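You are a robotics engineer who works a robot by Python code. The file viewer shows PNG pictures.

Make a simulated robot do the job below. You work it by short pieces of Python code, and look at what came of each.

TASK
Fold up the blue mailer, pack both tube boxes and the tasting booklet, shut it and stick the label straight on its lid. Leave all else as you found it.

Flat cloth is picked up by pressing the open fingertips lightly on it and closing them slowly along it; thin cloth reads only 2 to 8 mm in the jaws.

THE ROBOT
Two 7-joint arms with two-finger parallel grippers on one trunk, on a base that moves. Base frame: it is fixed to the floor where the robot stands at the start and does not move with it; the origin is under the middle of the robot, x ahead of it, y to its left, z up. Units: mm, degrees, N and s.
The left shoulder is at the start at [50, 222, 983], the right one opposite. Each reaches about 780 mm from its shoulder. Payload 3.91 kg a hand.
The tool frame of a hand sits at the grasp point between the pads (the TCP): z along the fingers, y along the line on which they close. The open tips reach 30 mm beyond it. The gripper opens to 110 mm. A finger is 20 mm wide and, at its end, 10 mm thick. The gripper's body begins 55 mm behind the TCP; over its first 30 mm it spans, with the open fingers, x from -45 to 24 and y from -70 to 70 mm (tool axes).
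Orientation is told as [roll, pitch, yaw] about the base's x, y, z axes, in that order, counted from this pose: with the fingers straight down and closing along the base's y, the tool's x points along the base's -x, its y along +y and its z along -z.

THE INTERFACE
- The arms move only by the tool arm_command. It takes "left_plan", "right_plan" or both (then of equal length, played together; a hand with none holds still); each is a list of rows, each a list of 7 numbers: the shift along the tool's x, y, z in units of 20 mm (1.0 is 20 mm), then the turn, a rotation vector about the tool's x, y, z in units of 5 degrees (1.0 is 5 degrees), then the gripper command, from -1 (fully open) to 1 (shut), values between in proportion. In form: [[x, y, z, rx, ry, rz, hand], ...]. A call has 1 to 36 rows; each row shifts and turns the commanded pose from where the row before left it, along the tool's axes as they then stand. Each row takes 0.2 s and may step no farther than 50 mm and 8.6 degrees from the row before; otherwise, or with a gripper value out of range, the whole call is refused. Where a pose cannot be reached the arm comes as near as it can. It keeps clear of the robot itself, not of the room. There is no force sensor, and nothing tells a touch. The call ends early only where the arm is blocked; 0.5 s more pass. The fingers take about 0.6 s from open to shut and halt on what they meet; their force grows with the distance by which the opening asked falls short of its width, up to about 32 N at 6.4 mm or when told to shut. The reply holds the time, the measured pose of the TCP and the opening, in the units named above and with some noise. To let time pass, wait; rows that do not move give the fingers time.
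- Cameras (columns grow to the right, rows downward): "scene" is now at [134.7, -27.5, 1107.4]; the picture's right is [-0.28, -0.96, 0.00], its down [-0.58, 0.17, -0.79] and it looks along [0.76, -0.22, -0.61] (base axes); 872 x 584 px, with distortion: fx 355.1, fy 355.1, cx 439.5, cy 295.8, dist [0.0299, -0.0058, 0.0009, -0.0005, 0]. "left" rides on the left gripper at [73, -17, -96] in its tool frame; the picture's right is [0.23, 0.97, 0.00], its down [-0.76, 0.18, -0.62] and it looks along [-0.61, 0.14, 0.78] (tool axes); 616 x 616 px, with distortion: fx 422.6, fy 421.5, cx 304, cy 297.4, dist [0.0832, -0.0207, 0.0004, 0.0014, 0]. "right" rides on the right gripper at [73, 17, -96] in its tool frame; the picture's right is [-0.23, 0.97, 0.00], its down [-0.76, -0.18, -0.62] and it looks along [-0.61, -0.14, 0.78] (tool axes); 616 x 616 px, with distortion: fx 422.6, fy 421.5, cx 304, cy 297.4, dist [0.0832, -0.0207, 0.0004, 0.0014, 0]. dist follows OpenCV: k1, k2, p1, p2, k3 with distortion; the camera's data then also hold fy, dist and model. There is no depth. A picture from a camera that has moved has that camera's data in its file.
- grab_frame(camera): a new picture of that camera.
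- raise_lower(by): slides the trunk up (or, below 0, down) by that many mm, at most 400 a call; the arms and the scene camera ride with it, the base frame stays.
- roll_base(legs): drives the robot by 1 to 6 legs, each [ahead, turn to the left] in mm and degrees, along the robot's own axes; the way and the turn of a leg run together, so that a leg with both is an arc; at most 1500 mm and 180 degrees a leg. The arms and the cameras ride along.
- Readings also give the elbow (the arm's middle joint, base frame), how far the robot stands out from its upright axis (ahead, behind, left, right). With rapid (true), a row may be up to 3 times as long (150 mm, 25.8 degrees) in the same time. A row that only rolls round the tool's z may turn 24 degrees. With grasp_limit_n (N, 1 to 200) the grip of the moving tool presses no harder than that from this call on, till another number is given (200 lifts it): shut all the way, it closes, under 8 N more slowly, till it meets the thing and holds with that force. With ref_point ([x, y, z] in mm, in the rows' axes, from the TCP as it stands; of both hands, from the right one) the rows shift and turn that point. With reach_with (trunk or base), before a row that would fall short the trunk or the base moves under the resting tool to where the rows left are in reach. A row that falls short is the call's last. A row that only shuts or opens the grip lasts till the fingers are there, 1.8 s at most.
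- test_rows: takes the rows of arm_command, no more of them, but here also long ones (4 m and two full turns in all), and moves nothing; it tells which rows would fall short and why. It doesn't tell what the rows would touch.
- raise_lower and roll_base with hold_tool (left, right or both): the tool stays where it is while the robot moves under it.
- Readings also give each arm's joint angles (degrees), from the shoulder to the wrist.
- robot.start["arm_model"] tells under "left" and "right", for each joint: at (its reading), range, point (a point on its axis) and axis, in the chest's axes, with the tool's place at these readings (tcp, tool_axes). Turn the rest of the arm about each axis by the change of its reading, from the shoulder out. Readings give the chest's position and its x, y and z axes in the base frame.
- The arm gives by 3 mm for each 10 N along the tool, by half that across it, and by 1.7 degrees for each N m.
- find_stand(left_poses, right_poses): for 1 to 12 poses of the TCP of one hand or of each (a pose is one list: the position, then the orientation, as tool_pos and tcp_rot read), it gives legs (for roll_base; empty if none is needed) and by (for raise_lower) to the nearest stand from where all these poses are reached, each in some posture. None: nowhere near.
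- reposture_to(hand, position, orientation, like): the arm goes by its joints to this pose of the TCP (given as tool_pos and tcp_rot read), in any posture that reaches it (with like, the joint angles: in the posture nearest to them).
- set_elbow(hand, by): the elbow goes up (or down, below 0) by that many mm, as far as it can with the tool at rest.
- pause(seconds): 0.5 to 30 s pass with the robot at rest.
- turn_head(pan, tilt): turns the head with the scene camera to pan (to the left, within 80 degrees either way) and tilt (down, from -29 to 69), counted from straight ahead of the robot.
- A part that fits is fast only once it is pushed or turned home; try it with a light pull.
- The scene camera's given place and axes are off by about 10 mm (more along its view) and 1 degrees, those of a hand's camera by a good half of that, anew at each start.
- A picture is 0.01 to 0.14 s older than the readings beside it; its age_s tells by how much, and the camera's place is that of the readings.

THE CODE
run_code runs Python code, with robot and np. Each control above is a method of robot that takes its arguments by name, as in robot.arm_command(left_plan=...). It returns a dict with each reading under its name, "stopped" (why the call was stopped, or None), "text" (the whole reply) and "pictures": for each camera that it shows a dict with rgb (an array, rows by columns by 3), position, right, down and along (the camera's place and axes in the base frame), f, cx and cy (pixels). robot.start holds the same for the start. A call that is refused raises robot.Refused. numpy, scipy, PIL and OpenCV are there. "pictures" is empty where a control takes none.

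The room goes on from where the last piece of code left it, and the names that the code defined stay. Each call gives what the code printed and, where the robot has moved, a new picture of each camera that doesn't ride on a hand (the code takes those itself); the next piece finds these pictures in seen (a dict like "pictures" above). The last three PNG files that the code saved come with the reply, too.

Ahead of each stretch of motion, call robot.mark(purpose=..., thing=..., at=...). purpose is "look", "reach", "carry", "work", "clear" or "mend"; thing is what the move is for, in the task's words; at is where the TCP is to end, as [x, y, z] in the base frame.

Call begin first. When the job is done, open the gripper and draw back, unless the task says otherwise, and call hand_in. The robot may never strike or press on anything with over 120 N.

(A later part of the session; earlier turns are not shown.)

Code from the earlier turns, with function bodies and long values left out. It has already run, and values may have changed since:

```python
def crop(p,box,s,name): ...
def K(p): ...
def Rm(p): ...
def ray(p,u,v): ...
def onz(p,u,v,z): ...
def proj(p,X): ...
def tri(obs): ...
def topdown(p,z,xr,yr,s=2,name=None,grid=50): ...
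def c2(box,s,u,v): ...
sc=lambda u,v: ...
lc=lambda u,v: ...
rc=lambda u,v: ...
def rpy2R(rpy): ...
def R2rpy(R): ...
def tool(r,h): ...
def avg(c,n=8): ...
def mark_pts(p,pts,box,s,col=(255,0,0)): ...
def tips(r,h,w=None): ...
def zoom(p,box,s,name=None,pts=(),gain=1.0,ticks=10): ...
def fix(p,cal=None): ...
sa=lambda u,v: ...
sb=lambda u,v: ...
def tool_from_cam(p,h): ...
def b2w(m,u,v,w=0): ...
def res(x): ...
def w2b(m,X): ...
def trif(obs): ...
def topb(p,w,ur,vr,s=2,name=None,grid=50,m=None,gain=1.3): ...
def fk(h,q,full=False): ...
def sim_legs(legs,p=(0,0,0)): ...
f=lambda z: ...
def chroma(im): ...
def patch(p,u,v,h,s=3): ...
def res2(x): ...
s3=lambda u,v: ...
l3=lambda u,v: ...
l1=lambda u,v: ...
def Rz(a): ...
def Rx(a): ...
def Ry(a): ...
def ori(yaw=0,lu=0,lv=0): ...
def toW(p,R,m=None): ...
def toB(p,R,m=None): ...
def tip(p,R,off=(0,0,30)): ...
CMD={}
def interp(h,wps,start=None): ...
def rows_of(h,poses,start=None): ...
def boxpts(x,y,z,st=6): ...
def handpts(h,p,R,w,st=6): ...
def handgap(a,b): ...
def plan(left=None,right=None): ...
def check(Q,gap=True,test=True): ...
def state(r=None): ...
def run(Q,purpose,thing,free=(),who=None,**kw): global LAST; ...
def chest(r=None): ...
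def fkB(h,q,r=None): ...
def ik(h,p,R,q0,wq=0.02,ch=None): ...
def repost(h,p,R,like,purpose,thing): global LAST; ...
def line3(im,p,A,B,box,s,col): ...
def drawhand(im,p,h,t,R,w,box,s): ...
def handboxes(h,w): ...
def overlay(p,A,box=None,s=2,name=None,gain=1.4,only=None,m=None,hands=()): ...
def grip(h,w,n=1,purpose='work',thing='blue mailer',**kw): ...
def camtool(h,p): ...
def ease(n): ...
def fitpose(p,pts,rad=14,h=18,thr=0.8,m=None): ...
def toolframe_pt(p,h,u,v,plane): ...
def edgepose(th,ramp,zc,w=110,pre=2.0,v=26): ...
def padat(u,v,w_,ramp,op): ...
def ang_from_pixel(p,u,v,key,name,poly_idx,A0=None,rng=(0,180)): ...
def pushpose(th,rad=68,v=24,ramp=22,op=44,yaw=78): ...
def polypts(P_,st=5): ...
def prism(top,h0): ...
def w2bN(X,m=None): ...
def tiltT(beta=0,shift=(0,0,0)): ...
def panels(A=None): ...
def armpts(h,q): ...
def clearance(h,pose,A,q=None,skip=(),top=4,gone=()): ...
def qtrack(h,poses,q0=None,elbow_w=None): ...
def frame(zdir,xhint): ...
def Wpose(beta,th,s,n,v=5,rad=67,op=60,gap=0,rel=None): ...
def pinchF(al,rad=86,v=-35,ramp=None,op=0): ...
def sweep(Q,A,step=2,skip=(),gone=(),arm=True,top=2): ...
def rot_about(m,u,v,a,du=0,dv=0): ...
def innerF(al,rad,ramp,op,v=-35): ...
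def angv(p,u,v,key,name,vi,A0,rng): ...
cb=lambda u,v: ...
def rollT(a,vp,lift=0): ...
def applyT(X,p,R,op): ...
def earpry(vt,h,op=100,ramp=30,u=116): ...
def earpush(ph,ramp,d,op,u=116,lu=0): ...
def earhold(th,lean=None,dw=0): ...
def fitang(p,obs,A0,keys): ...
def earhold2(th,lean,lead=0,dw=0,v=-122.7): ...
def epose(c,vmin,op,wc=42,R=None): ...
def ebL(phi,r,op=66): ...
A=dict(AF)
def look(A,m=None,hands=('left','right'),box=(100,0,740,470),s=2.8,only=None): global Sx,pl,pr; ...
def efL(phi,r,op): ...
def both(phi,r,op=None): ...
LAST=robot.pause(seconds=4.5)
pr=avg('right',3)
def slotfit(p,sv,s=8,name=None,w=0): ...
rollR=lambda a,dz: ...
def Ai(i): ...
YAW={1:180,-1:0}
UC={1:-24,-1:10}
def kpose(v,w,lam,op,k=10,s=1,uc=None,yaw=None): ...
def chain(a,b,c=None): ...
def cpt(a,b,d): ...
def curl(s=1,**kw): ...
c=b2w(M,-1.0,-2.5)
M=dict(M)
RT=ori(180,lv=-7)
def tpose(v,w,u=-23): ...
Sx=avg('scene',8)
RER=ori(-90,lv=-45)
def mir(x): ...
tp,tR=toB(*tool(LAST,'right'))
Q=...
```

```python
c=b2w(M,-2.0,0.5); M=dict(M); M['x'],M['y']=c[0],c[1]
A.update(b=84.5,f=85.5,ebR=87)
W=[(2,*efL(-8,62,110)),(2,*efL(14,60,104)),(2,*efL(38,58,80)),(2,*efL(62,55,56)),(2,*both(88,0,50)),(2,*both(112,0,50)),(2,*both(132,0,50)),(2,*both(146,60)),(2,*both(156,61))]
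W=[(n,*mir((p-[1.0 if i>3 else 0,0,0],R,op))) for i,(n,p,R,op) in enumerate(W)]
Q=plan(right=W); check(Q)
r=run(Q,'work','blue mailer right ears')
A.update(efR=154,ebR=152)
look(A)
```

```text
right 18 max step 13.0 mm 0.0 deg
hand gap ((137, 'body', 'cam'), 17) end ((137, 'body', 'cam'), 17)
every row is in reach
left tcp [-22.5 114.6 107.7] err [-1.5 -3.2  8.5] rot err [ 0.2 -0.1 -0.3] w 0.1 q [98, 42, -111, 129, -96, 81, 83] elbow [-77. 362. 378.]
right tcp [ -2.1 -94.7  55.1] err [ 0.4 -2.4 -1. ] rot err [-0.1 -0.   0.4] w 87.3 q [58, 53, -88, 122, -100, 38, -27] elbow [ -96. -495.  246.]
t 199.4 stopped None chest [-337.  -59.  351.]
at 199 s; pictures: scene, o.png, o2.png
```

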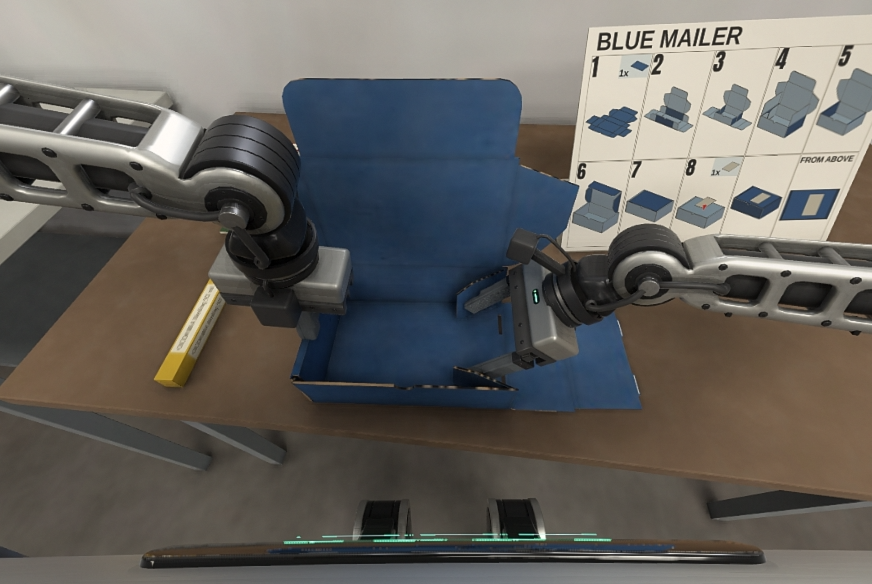

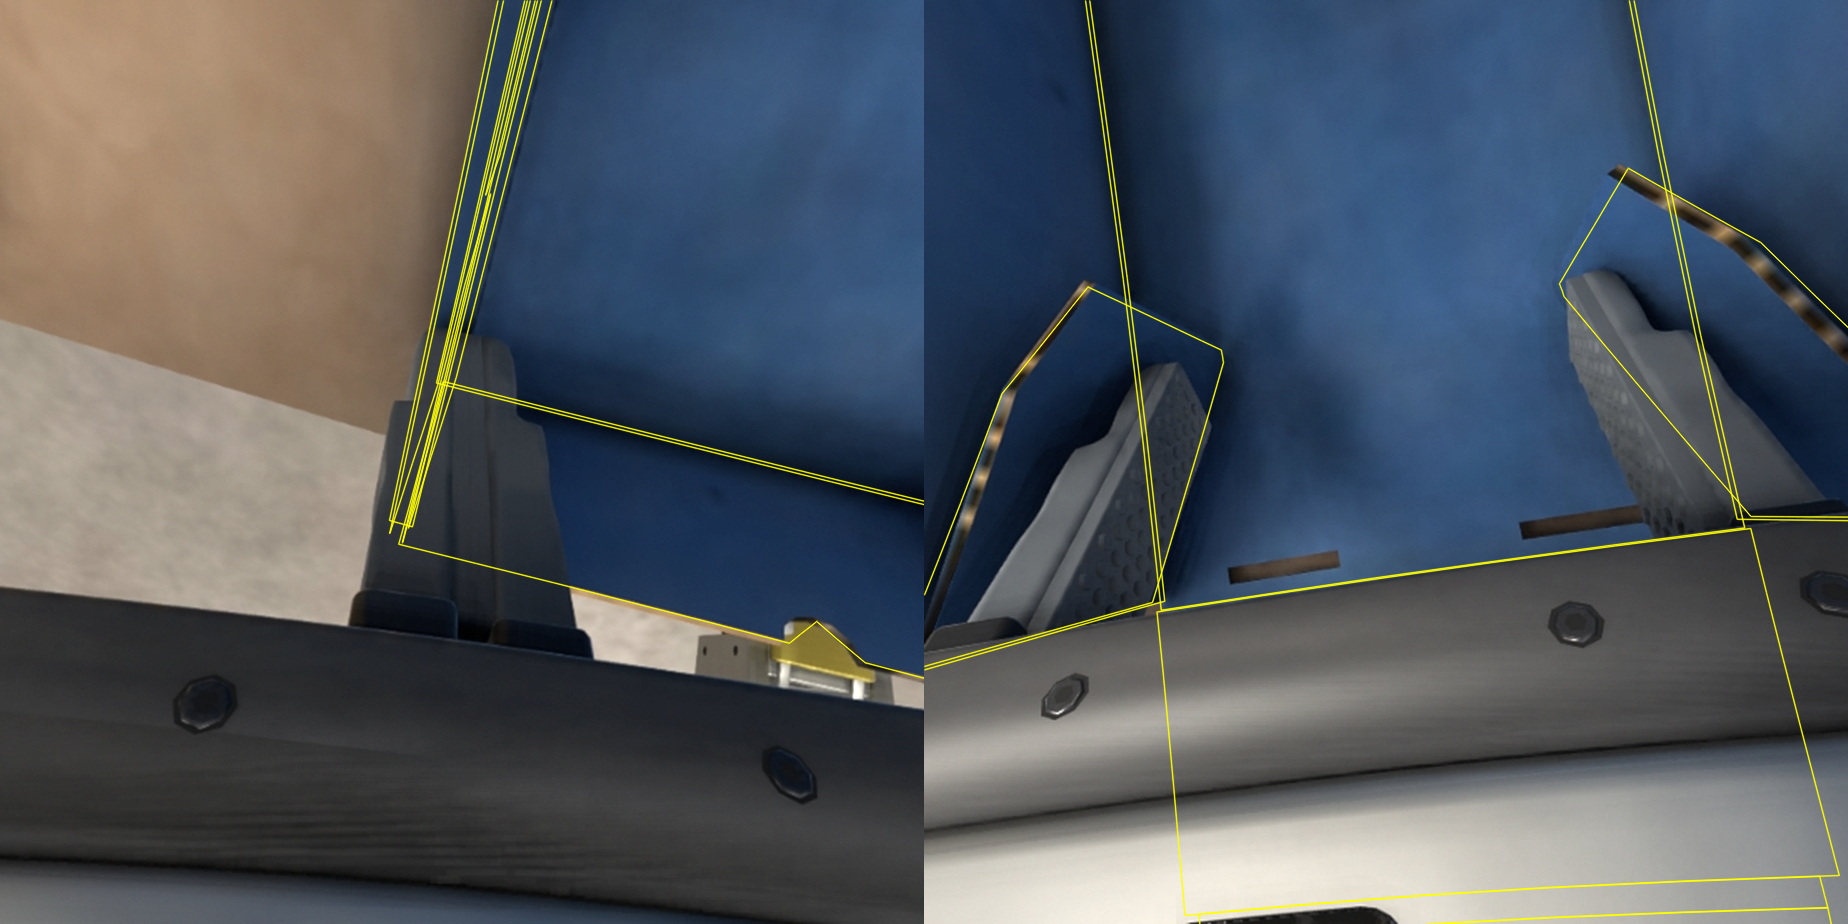

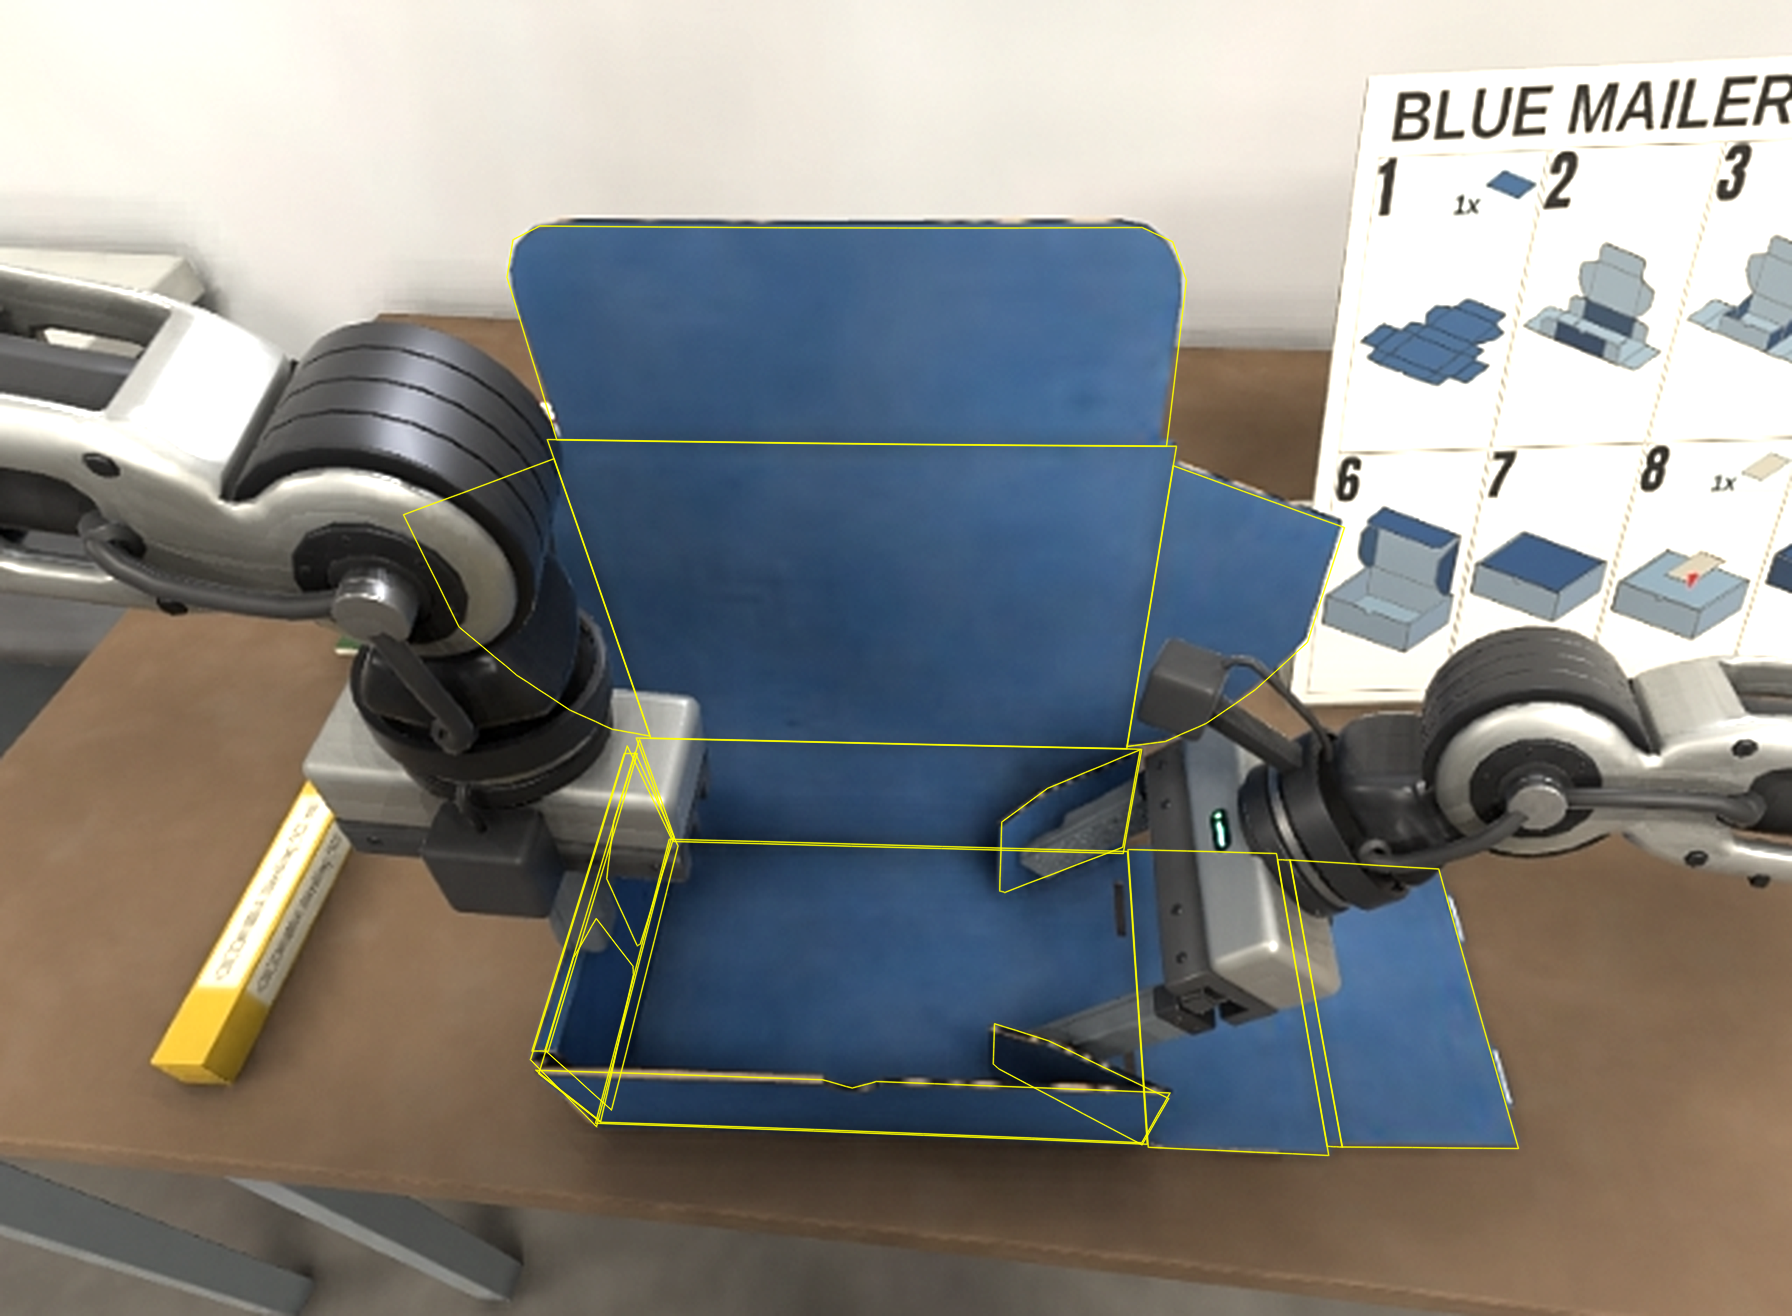

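```python
robot.mark(purpose='work',thing='blue mailer right ears',at=[round(float(a),1) for a in CMD['right'][0]])
LAST=robot.pause(seconds=4.5)
pr=avg('right',3); print(slotfit(pr,-1))
YAW[-1]=-180; UC[-1]=-22
pe,Re,_=kpose(303,44,60,0,s=-1)
pP=np.array([-22,122.2,60.]); RP=ori(180)
Q=plan(right=[(2,*mir(both(140,58))),(2,*mir(both(112,0,50))),(2,*mir(epose(-4,152,40,wc=46))),(6,np.array([-20,-272,64.]),ori(-135,lv=-52.5),15),(6,pe,Re,0)],
       left=[(6,None,None,0),(2,*tpose(122,85,-22),0),(2,np.array([-22,121.5,116.]),ori(180,lv=-3),26),(4,pP,RP,26),(3,pP,RP,0)])
check(Q)
A.update(efR=90,ebR=93)
sweep({'right':Q['right'][6:]},A,step=2)
sweep({'left':Q['left'][9:14]},A,step=1)
q=np.array(LAST['right_joint angles'],float); q[6]+=90
for (p,R,op),a in [((pe,Re,0),{})]+curl(-1):
    q,e=ik('right',p,R,q); print(p.round(0),q.round(0),round(e,1),clearance('right',(*toW(p,R),op),{**A,**a},q,top=3,skip=[('tip','iR')]))
```

```text
[(np.float64(42.35), np.float64(-127.69), np.float64(44.0), np.float64(3.5)), (np.float64(-41.77), np.float64(-127.89), np.float64(44.0), np.float64(3.1))]
left 18 max step 19.3 mm 2.0 deg
right 18 max step 25.0 mm 7.6 deg
hand gap ((141, 'body', 'cam'), 0) end ((378, 'rail', 'tip-1'), 17)
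every row is in reach
right [(27, 'tip+1', 'table', 10), (29, 'tip+1', 'iR', 2), (30, 'tip+1', 'sR', 0), (31, 'tip+1', 'mR', 2), (33, 'rail', 'table', 10), (35, 'tip-1', 'sR', 0), (37, 'fin+1', 'table', 10), (37, 'tip-1', 'table', 11)] q_end [ 45.  87. -85. 104. -26.  54. -27.]
left [(9, 'fin-1', 'mL', 3), (9, 'fin-1', 'sL', 3), (9, 'tip-1', 'mL', 1), (10, 'tip+1', 'iL', 3), (10, 'tip+1', 'mL', 1), (10, 'tip-1', 'sL', 1)] q_end [  91.   48. -114.  127. -104.   71.   78.]
[ -22. -334.   50.] [ 47.  87. -88. 104. -26.  54. -28.] 0.0 [(29, 'tip+1', 'table'), (33, 'rail', 'table'), (37, 'tip-1', 'table')]
[ -22. -288.   42.] [ 47.  83. -88. 109. -29.  46. -23.] 0.0 [(3, 'fin-1', 'iR'), (9, 'fin+1', 'iR'), (21, 'tip+1', 'table')]
[ -22. -271.   78.] [ 51.  86. -86. 116. -37.  44. -11.] 0.0 [(4, 'fin-1', 'iR'), (17, 'fin+1', 'iR'), (51, 'tip+1', 'mR')]
[ -22. -245.  108.] [ 56.  86. -84. 124. -47.  42.   6.] 0.0 [(11, 'fin-1', 'iR'), (24, 'fin+1', 'iR'), (46, 'tip+1', 'mR')]
[ -22. -214.  130.] [ 61.  83. -83. 130. -61.  42.  26.] 0.0 [(17, 'fin-1', 'iR'), (28, 'fin+1', 'iR'), (42, 'tip+1', 'mR')]
[ -22. -184.  134.] [ 64.  77. -83. 133. -74.  43.  44.] 0.0 [(22, 'fin-1', 'iR'), (28, 'tip+1', 'mR'), (34, 'tip+1', 'sR')]
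[ -22. -162.  129.] [ 67.  70. -84. 134. -86.  46.  58.] 0.0 [(21, 'tip+1', 'mR'), (23, 'tip+1', 'sR'), (25, 'fin-1', 'iR')]
[ -22. -142.  119.] [ 68.  64. -86. 134. -94.  50.  68.] 0.0 [(23, 'tip+1', 'mR'), (23, 'tip+1', 'sR'), (25, 'cam', 'dR')]
[ -22. -127.  113.] [  70.   57.  -87.  133. -100.   56.   77.] 0.0 [(13, 'tip+1', 'sR'), (15, 'tip+1', 'mR'), (16, 'tip+1', 'efR')]
[ -22. -117.  108.] [  72.   51.  -88.  132. -103.   62.   83.] 0.0 [(7, 'tip+1', 'sR'), (9, 'tip+1', 'efR'), (11, 'tip+1', 'mR')]
[ -22. -111.  101.] [  74.   45.  -90.  130. -105.   69.   88.] 0.0 [(6, 'tip+1', 'sR'), (8, 'tip+1', 'efR'), (10, 'tip+1', 'mR')]
[ -22. -105.   90.] [  77.   36.  -93.  126. -105.   79.   94.] 0.0 [(5, 'tip+1', 'sR'), (8, 'tip+1', 'efR'), (8, 'tip+1', 'mR')]
[ -22. -102.   75.] [  78.   29.  -96.  122. -105.   84.   97.] 0.0 [(3, 'fin+1', 'mR'), (3, 'fin+1', 'sR'), (3, 'tip+1', 'sR')]
[ -22. -106.   55.] [  76.   29.  -99.  121. -108.   83.   97.] 0.0 [(1, 'fin+1', 'mR'), (1, 'fin+1', 'sR'), (1, 'tip+1', 'sR')]
[ -22. -114.   44.] [  75.   30. -100.  121. -110.   82.   96.] 0.0 [(1, 'fin+1', 'mR'), (1, 'fin+1', 'sR'), (1, 'tip+1', 'sR')]
at 204 s; pictures: scene
```

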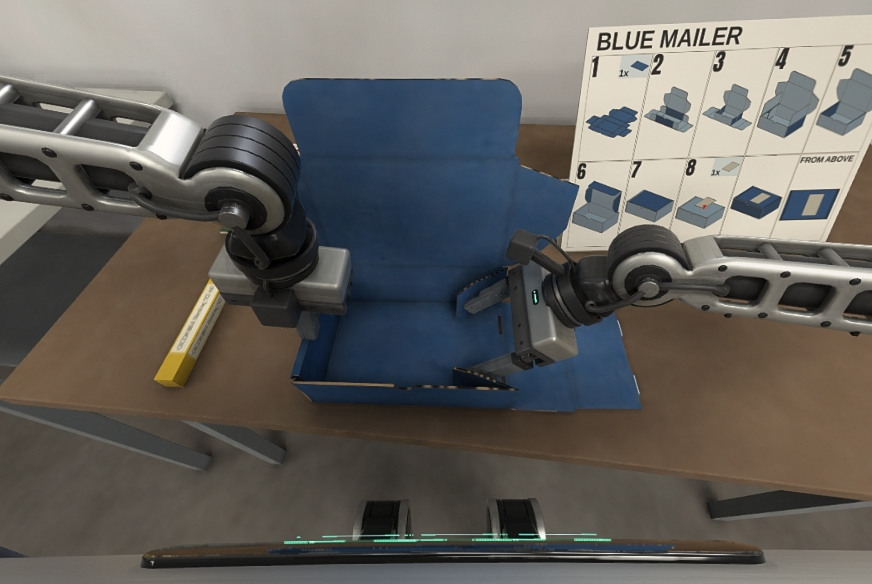

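```python
pe,Re,_=kpose(303,36,60,0,s=-1)
Q=plan(right=[(2,*mir(both(140,58))),(2,*mir(both(112,0,50))),(2,*mir(epose(-4,152,40,wc=46))),(6,np.array([-20,-272,60.]),ori(-135,lv=-52.5),15),(6,pe,Re,0)],
       left=[(6,None,None,0),(2,*tpose(122,85,-22),0),(2,np.array([-22,121.5,116.]),ori(180,lv=-3),26),(4,pP,RP,26),(3,pP,RP,0)])
r=run(Q,'reach','blue mailer right side wall',who='right')
look(A)
```

```text
left tcp [-22.9 122.6  60.4] err [-0.9  0.4  0.4] rot err [-0.1 -0.1 -0.1] w 8.7 q [90, 48, -113, 128, -104, 72, 78] elbow [-96. 386. 344.]
right tcp [ -20.5 -334.5   42.8] err [ 1.5 -0.5  0.5] rot err [ 0.1 -0.1  0. ] w 0.1 q [44, 86, -86, 102, -26, 53, -29] elbow [-230. -572.  325.]
t 208.1 stopped None chest [-336.  -59.  351.]
at 208 s; pictures: scene, o.png, o2.png
```

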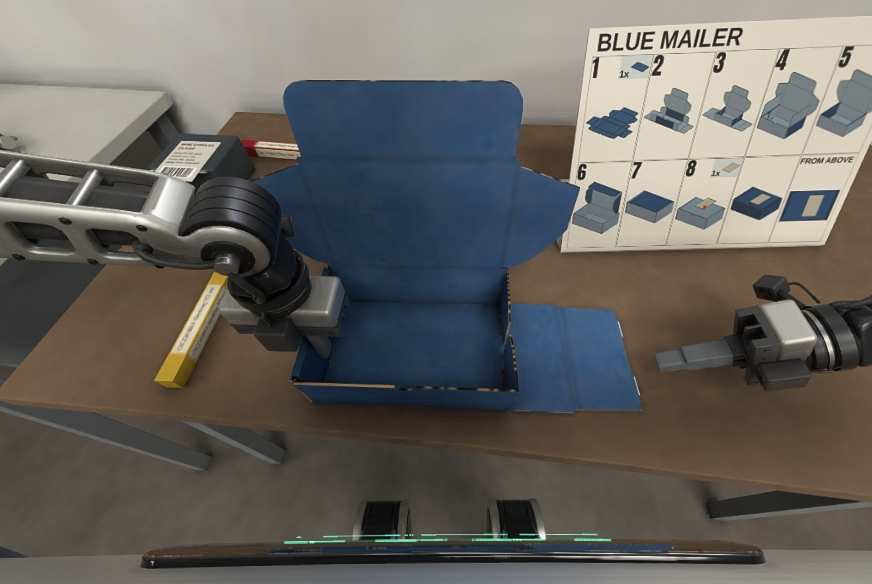

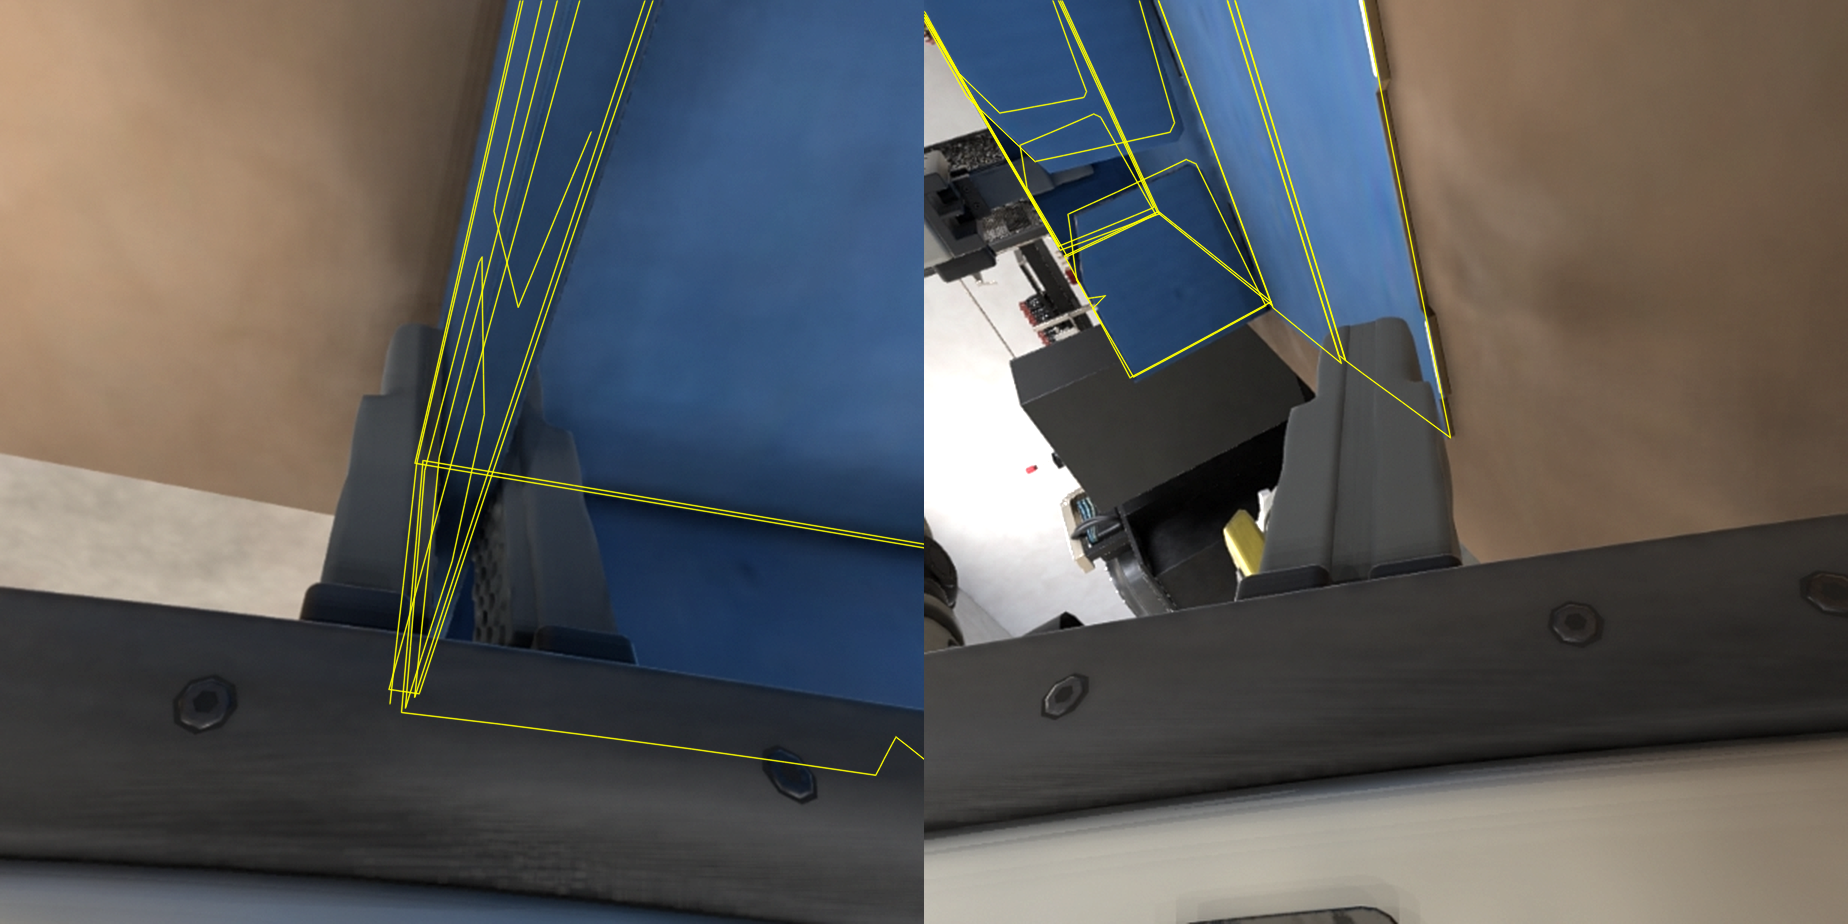

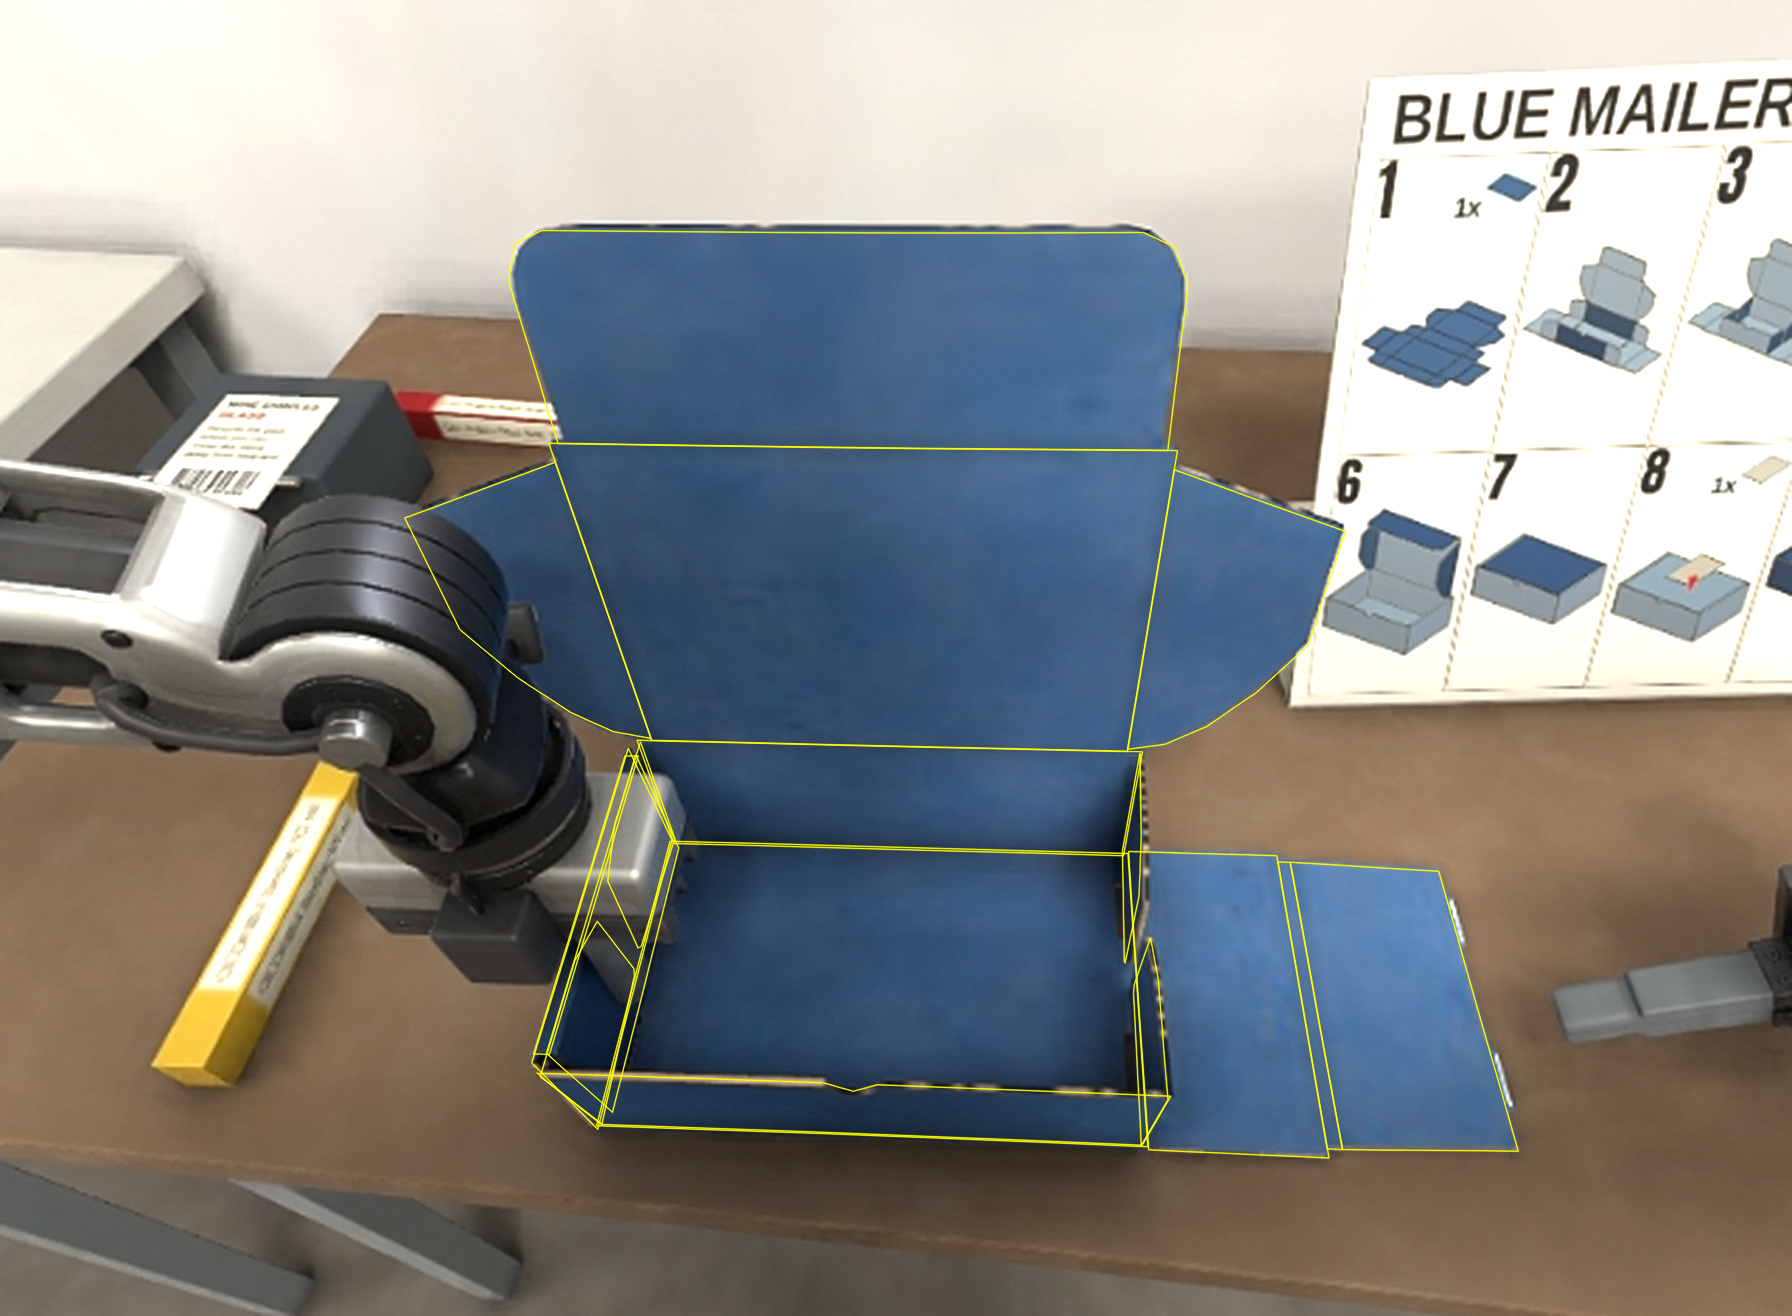

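```python
A.update(ebR=89,efR=89)
pP=np.array([-22.3,122.5,60.2])
rollL=lambda a,dz:applyT(rollT(a,126.2),pP-[0,0,dz],RP,0)
Q=plan(left=[(2,*rollL(4,1)),(2,*rollL(9.5,1))]); check(Q,gap=False)
r=run(Q,'work','blue mailer right side wall')
look({**A,'T':rollT(8,126.2)})
```

```text
left 4 max step 3.6 mm 2.8 deg
every row is in reach
left tcp [-24.1 134.   60.3] err [-1.8  1.4  1.4] rot err [ 0.1 -0.1 -0.3] w 8.7 q [90, 57, -114, 128, -102, 63, 69] elbow [-132.  414.  345.]
right tcp [ -20.7 -334.6   43. ] err [ 1.3 -0.6  0.7] rot err [ 0.1 -0.1  0. ] w 0.1 q [44, 86, -86, 103, -26, 53, -29] elbow [-230. -572.  325.]
t 209.2 stopped None chest [-335.  -59.  352.]
at 209 s; pictures: scene, o.png, o2.png
```

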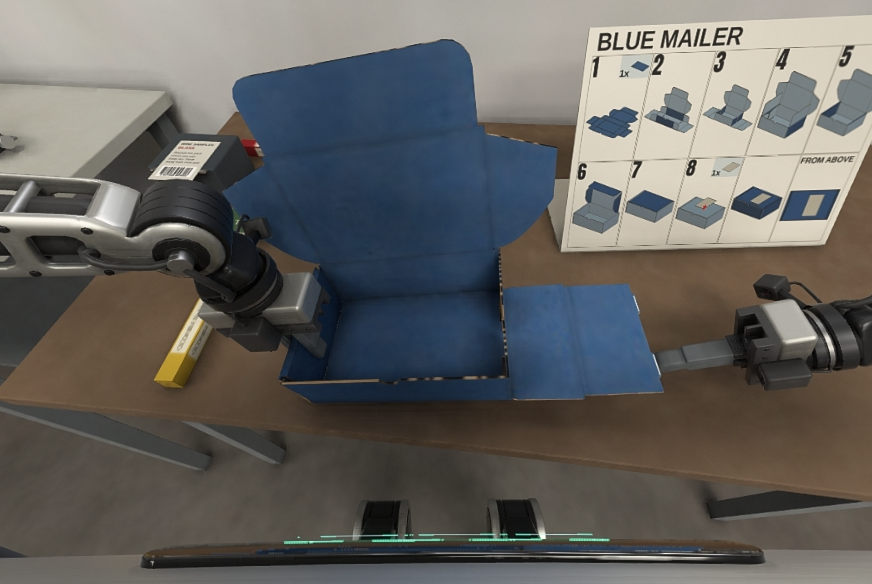

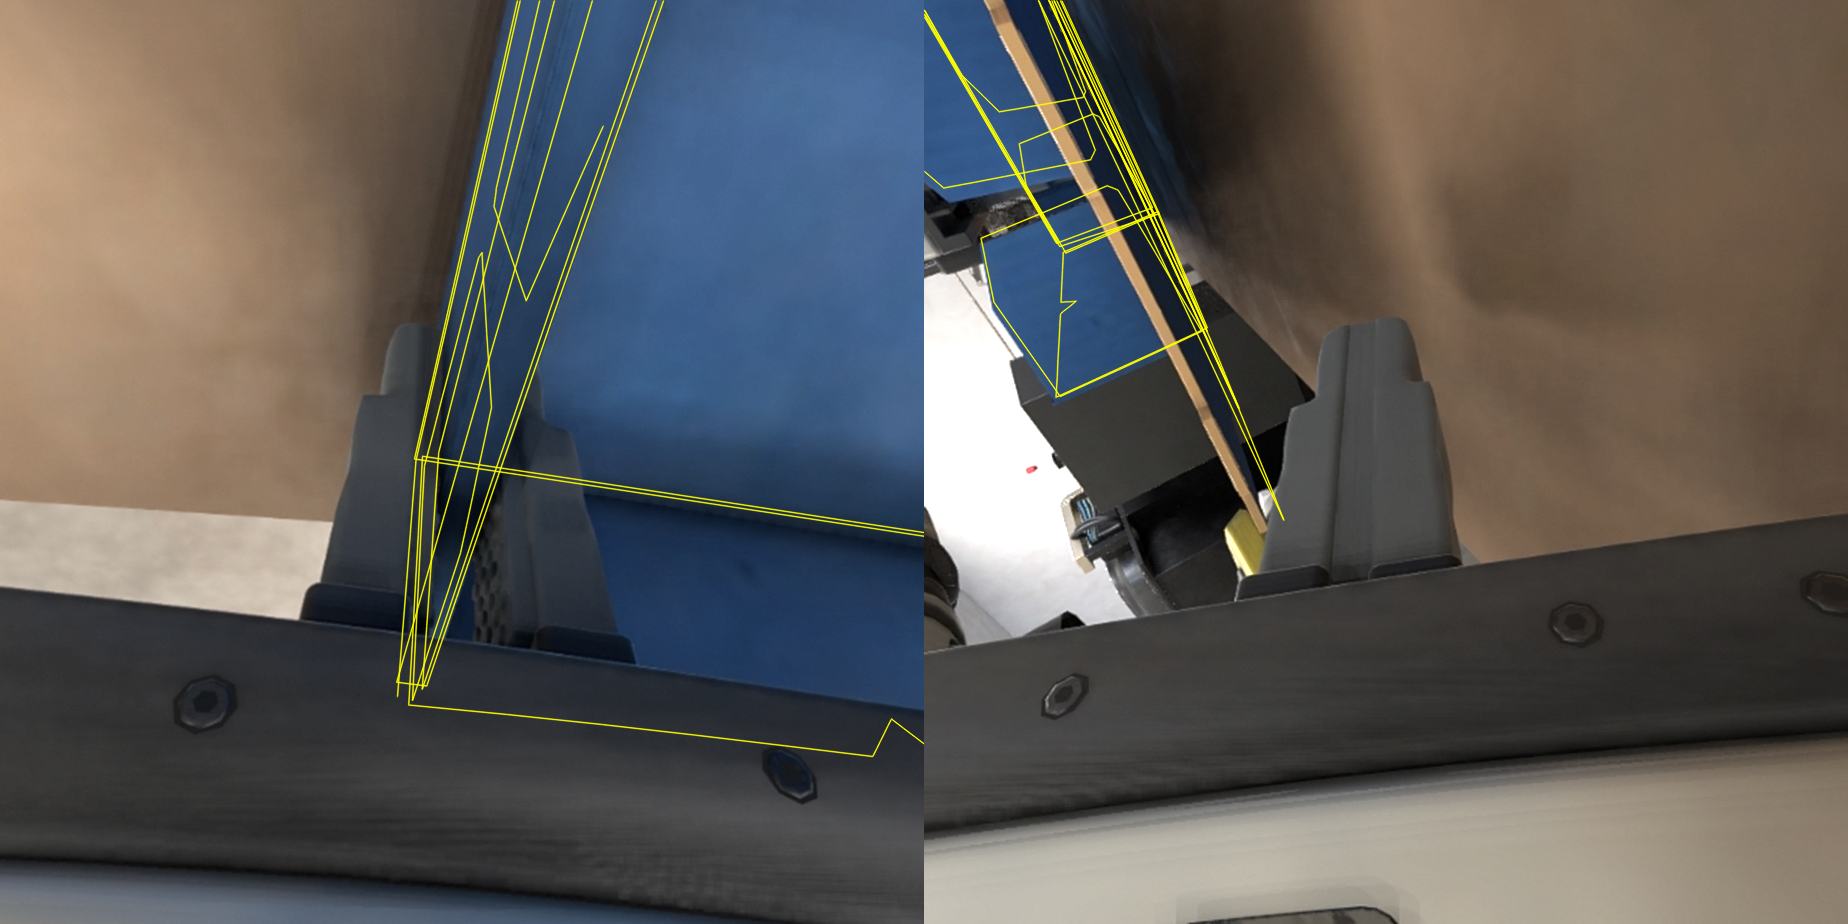

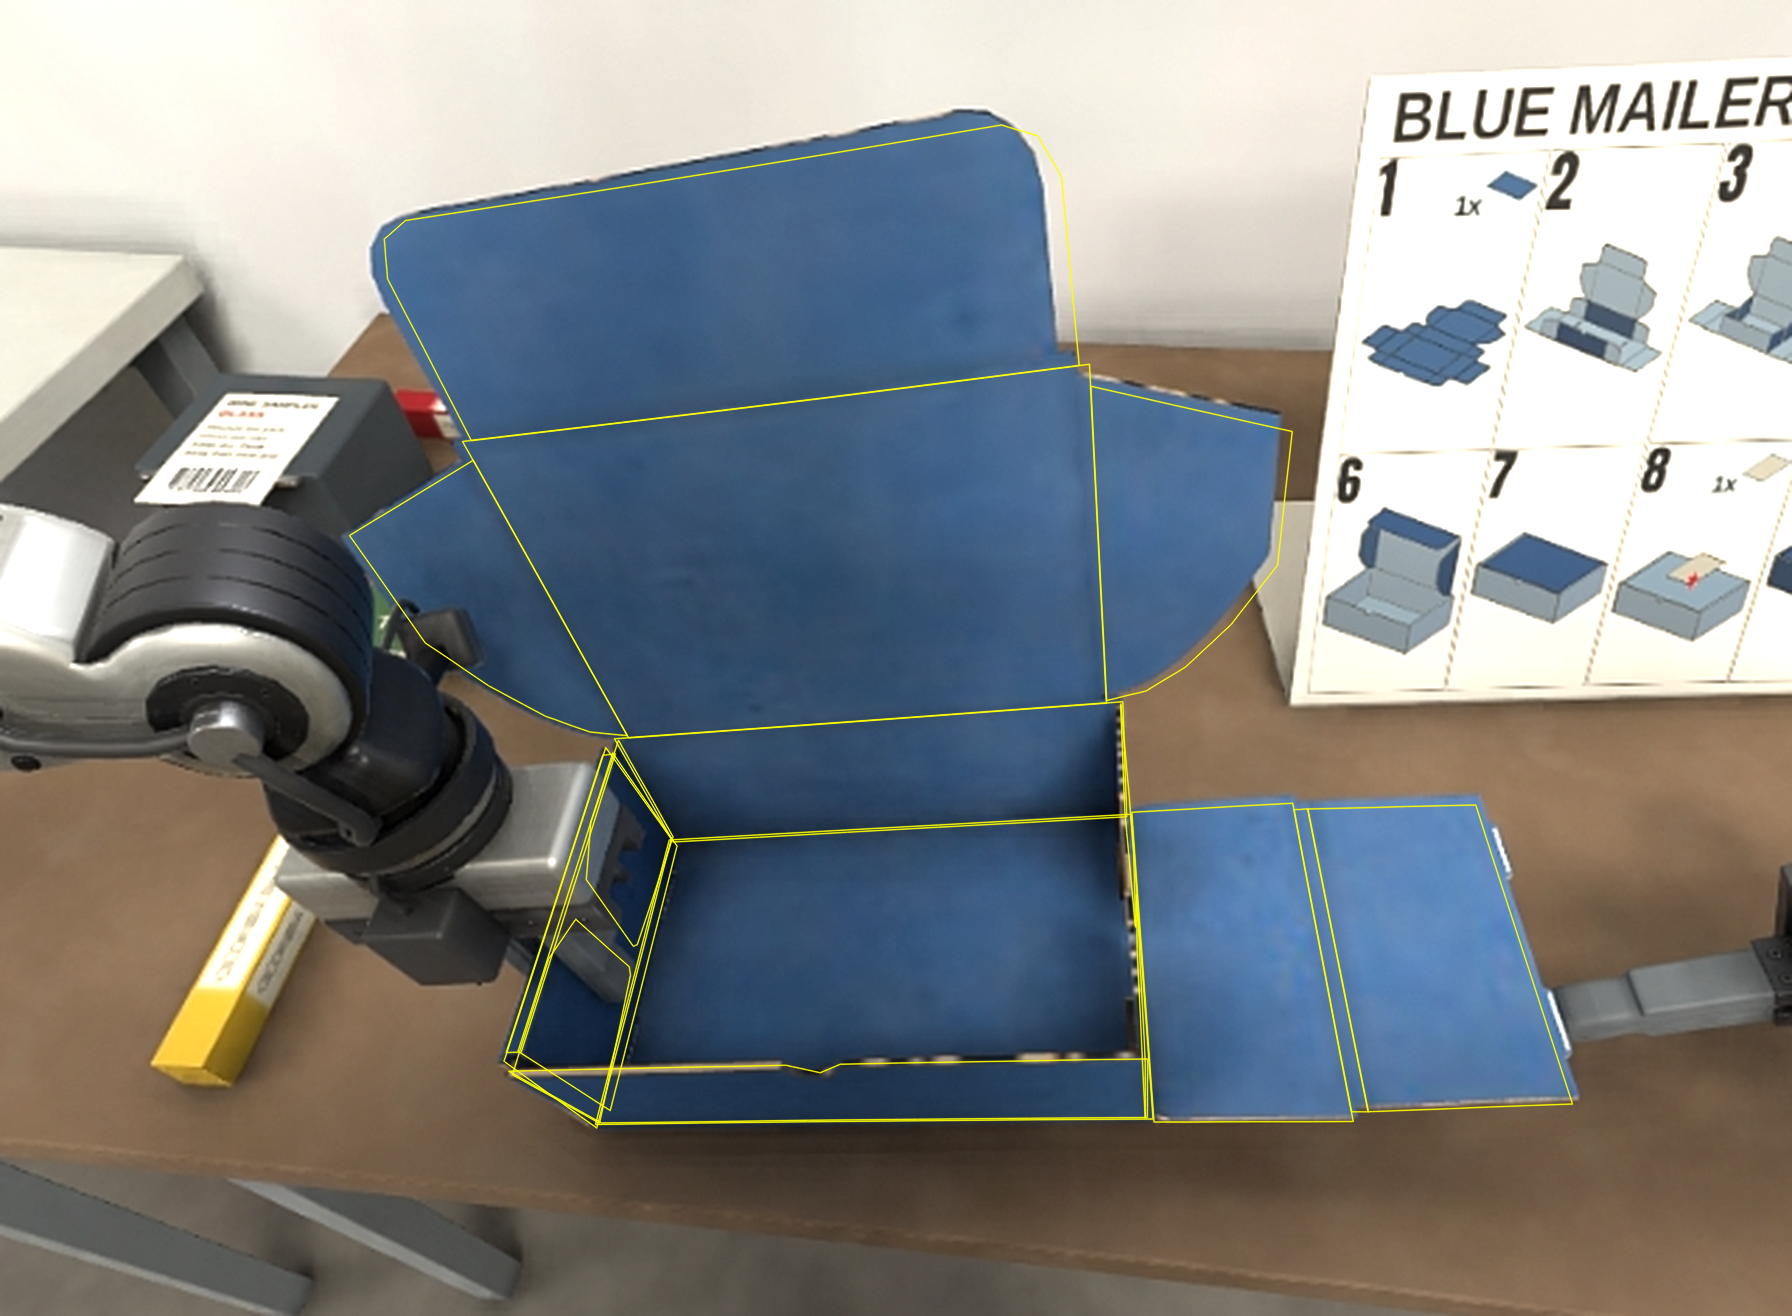

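```python
CW=curl(-1)
Q=plan(right=[(3,*kpose(262,35,60,0,s=-1))]+[(2,*kpose(254,52,59,0,s=-1))]+[(2,*w[0]) for w in CW[1:12]],
       left=[(3,None,None,0),(2,*rollL(3.5,1)),(2,pP-[0,0,5.5],RP,0)])
check(Q)
r=run({h:q[:3] for h,q in Q.items()},'reach','blue mailer right side wall',who='right')
r=run({h:q[3:] for h,q in Q.items()},'work','blue mailer right side wall',who='right')
A.update(sR=90,iR=125)
look(A)
```

```text
left 27 max step 3.8 mm 3.0 deg
right 27 max step 21.1 mm 5.5 deg
hand gap ((117, 'rail', 'rail'), 26) end ((117, 'rail', 'rail'), 26)
every row is in reach
left tcp [-24.1 133.8  60.3] err [-1.8  1.2  1.4] rot err [ 0.3 -0.  -0.2] w 8.7 q [90, 57, -114, 128, -102, 63, 69] elbow [-132.  414.  345.]
right tcp [ -21.9 -292.    40.6] err [ 0.1  1.  -0.7] rot err [ 0.1 -0.1  0. ] w 0.1 q [44, 84, -85, 108, -29, 46, -24] elbow [-221. -568.  314.]
t 210.9 stopped None chest [-335.  -59.  352.]
left tcp [-22.6 121.3  61. ] err [-0.3 -1.2  6.3] rot err [ 0.  -0.1  0.1] w 8.7 q [91, 48, -114, 128, -104, 72, 79] elbow [-94. 386. 346.]
right tcp [ -21.7 -101.7   76.5] err [0.3 0.3 1.7] rot err [-0.1 -0.2  0. ] w 51.2 q [78, 29, -96, 122, -105, 85, 98] elbow [  -4. -389.  292.]
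t 216.2 stopped None chest [-336.  -60.  350.]
at 216 s; pictures: scene, o.png, o2.png
```

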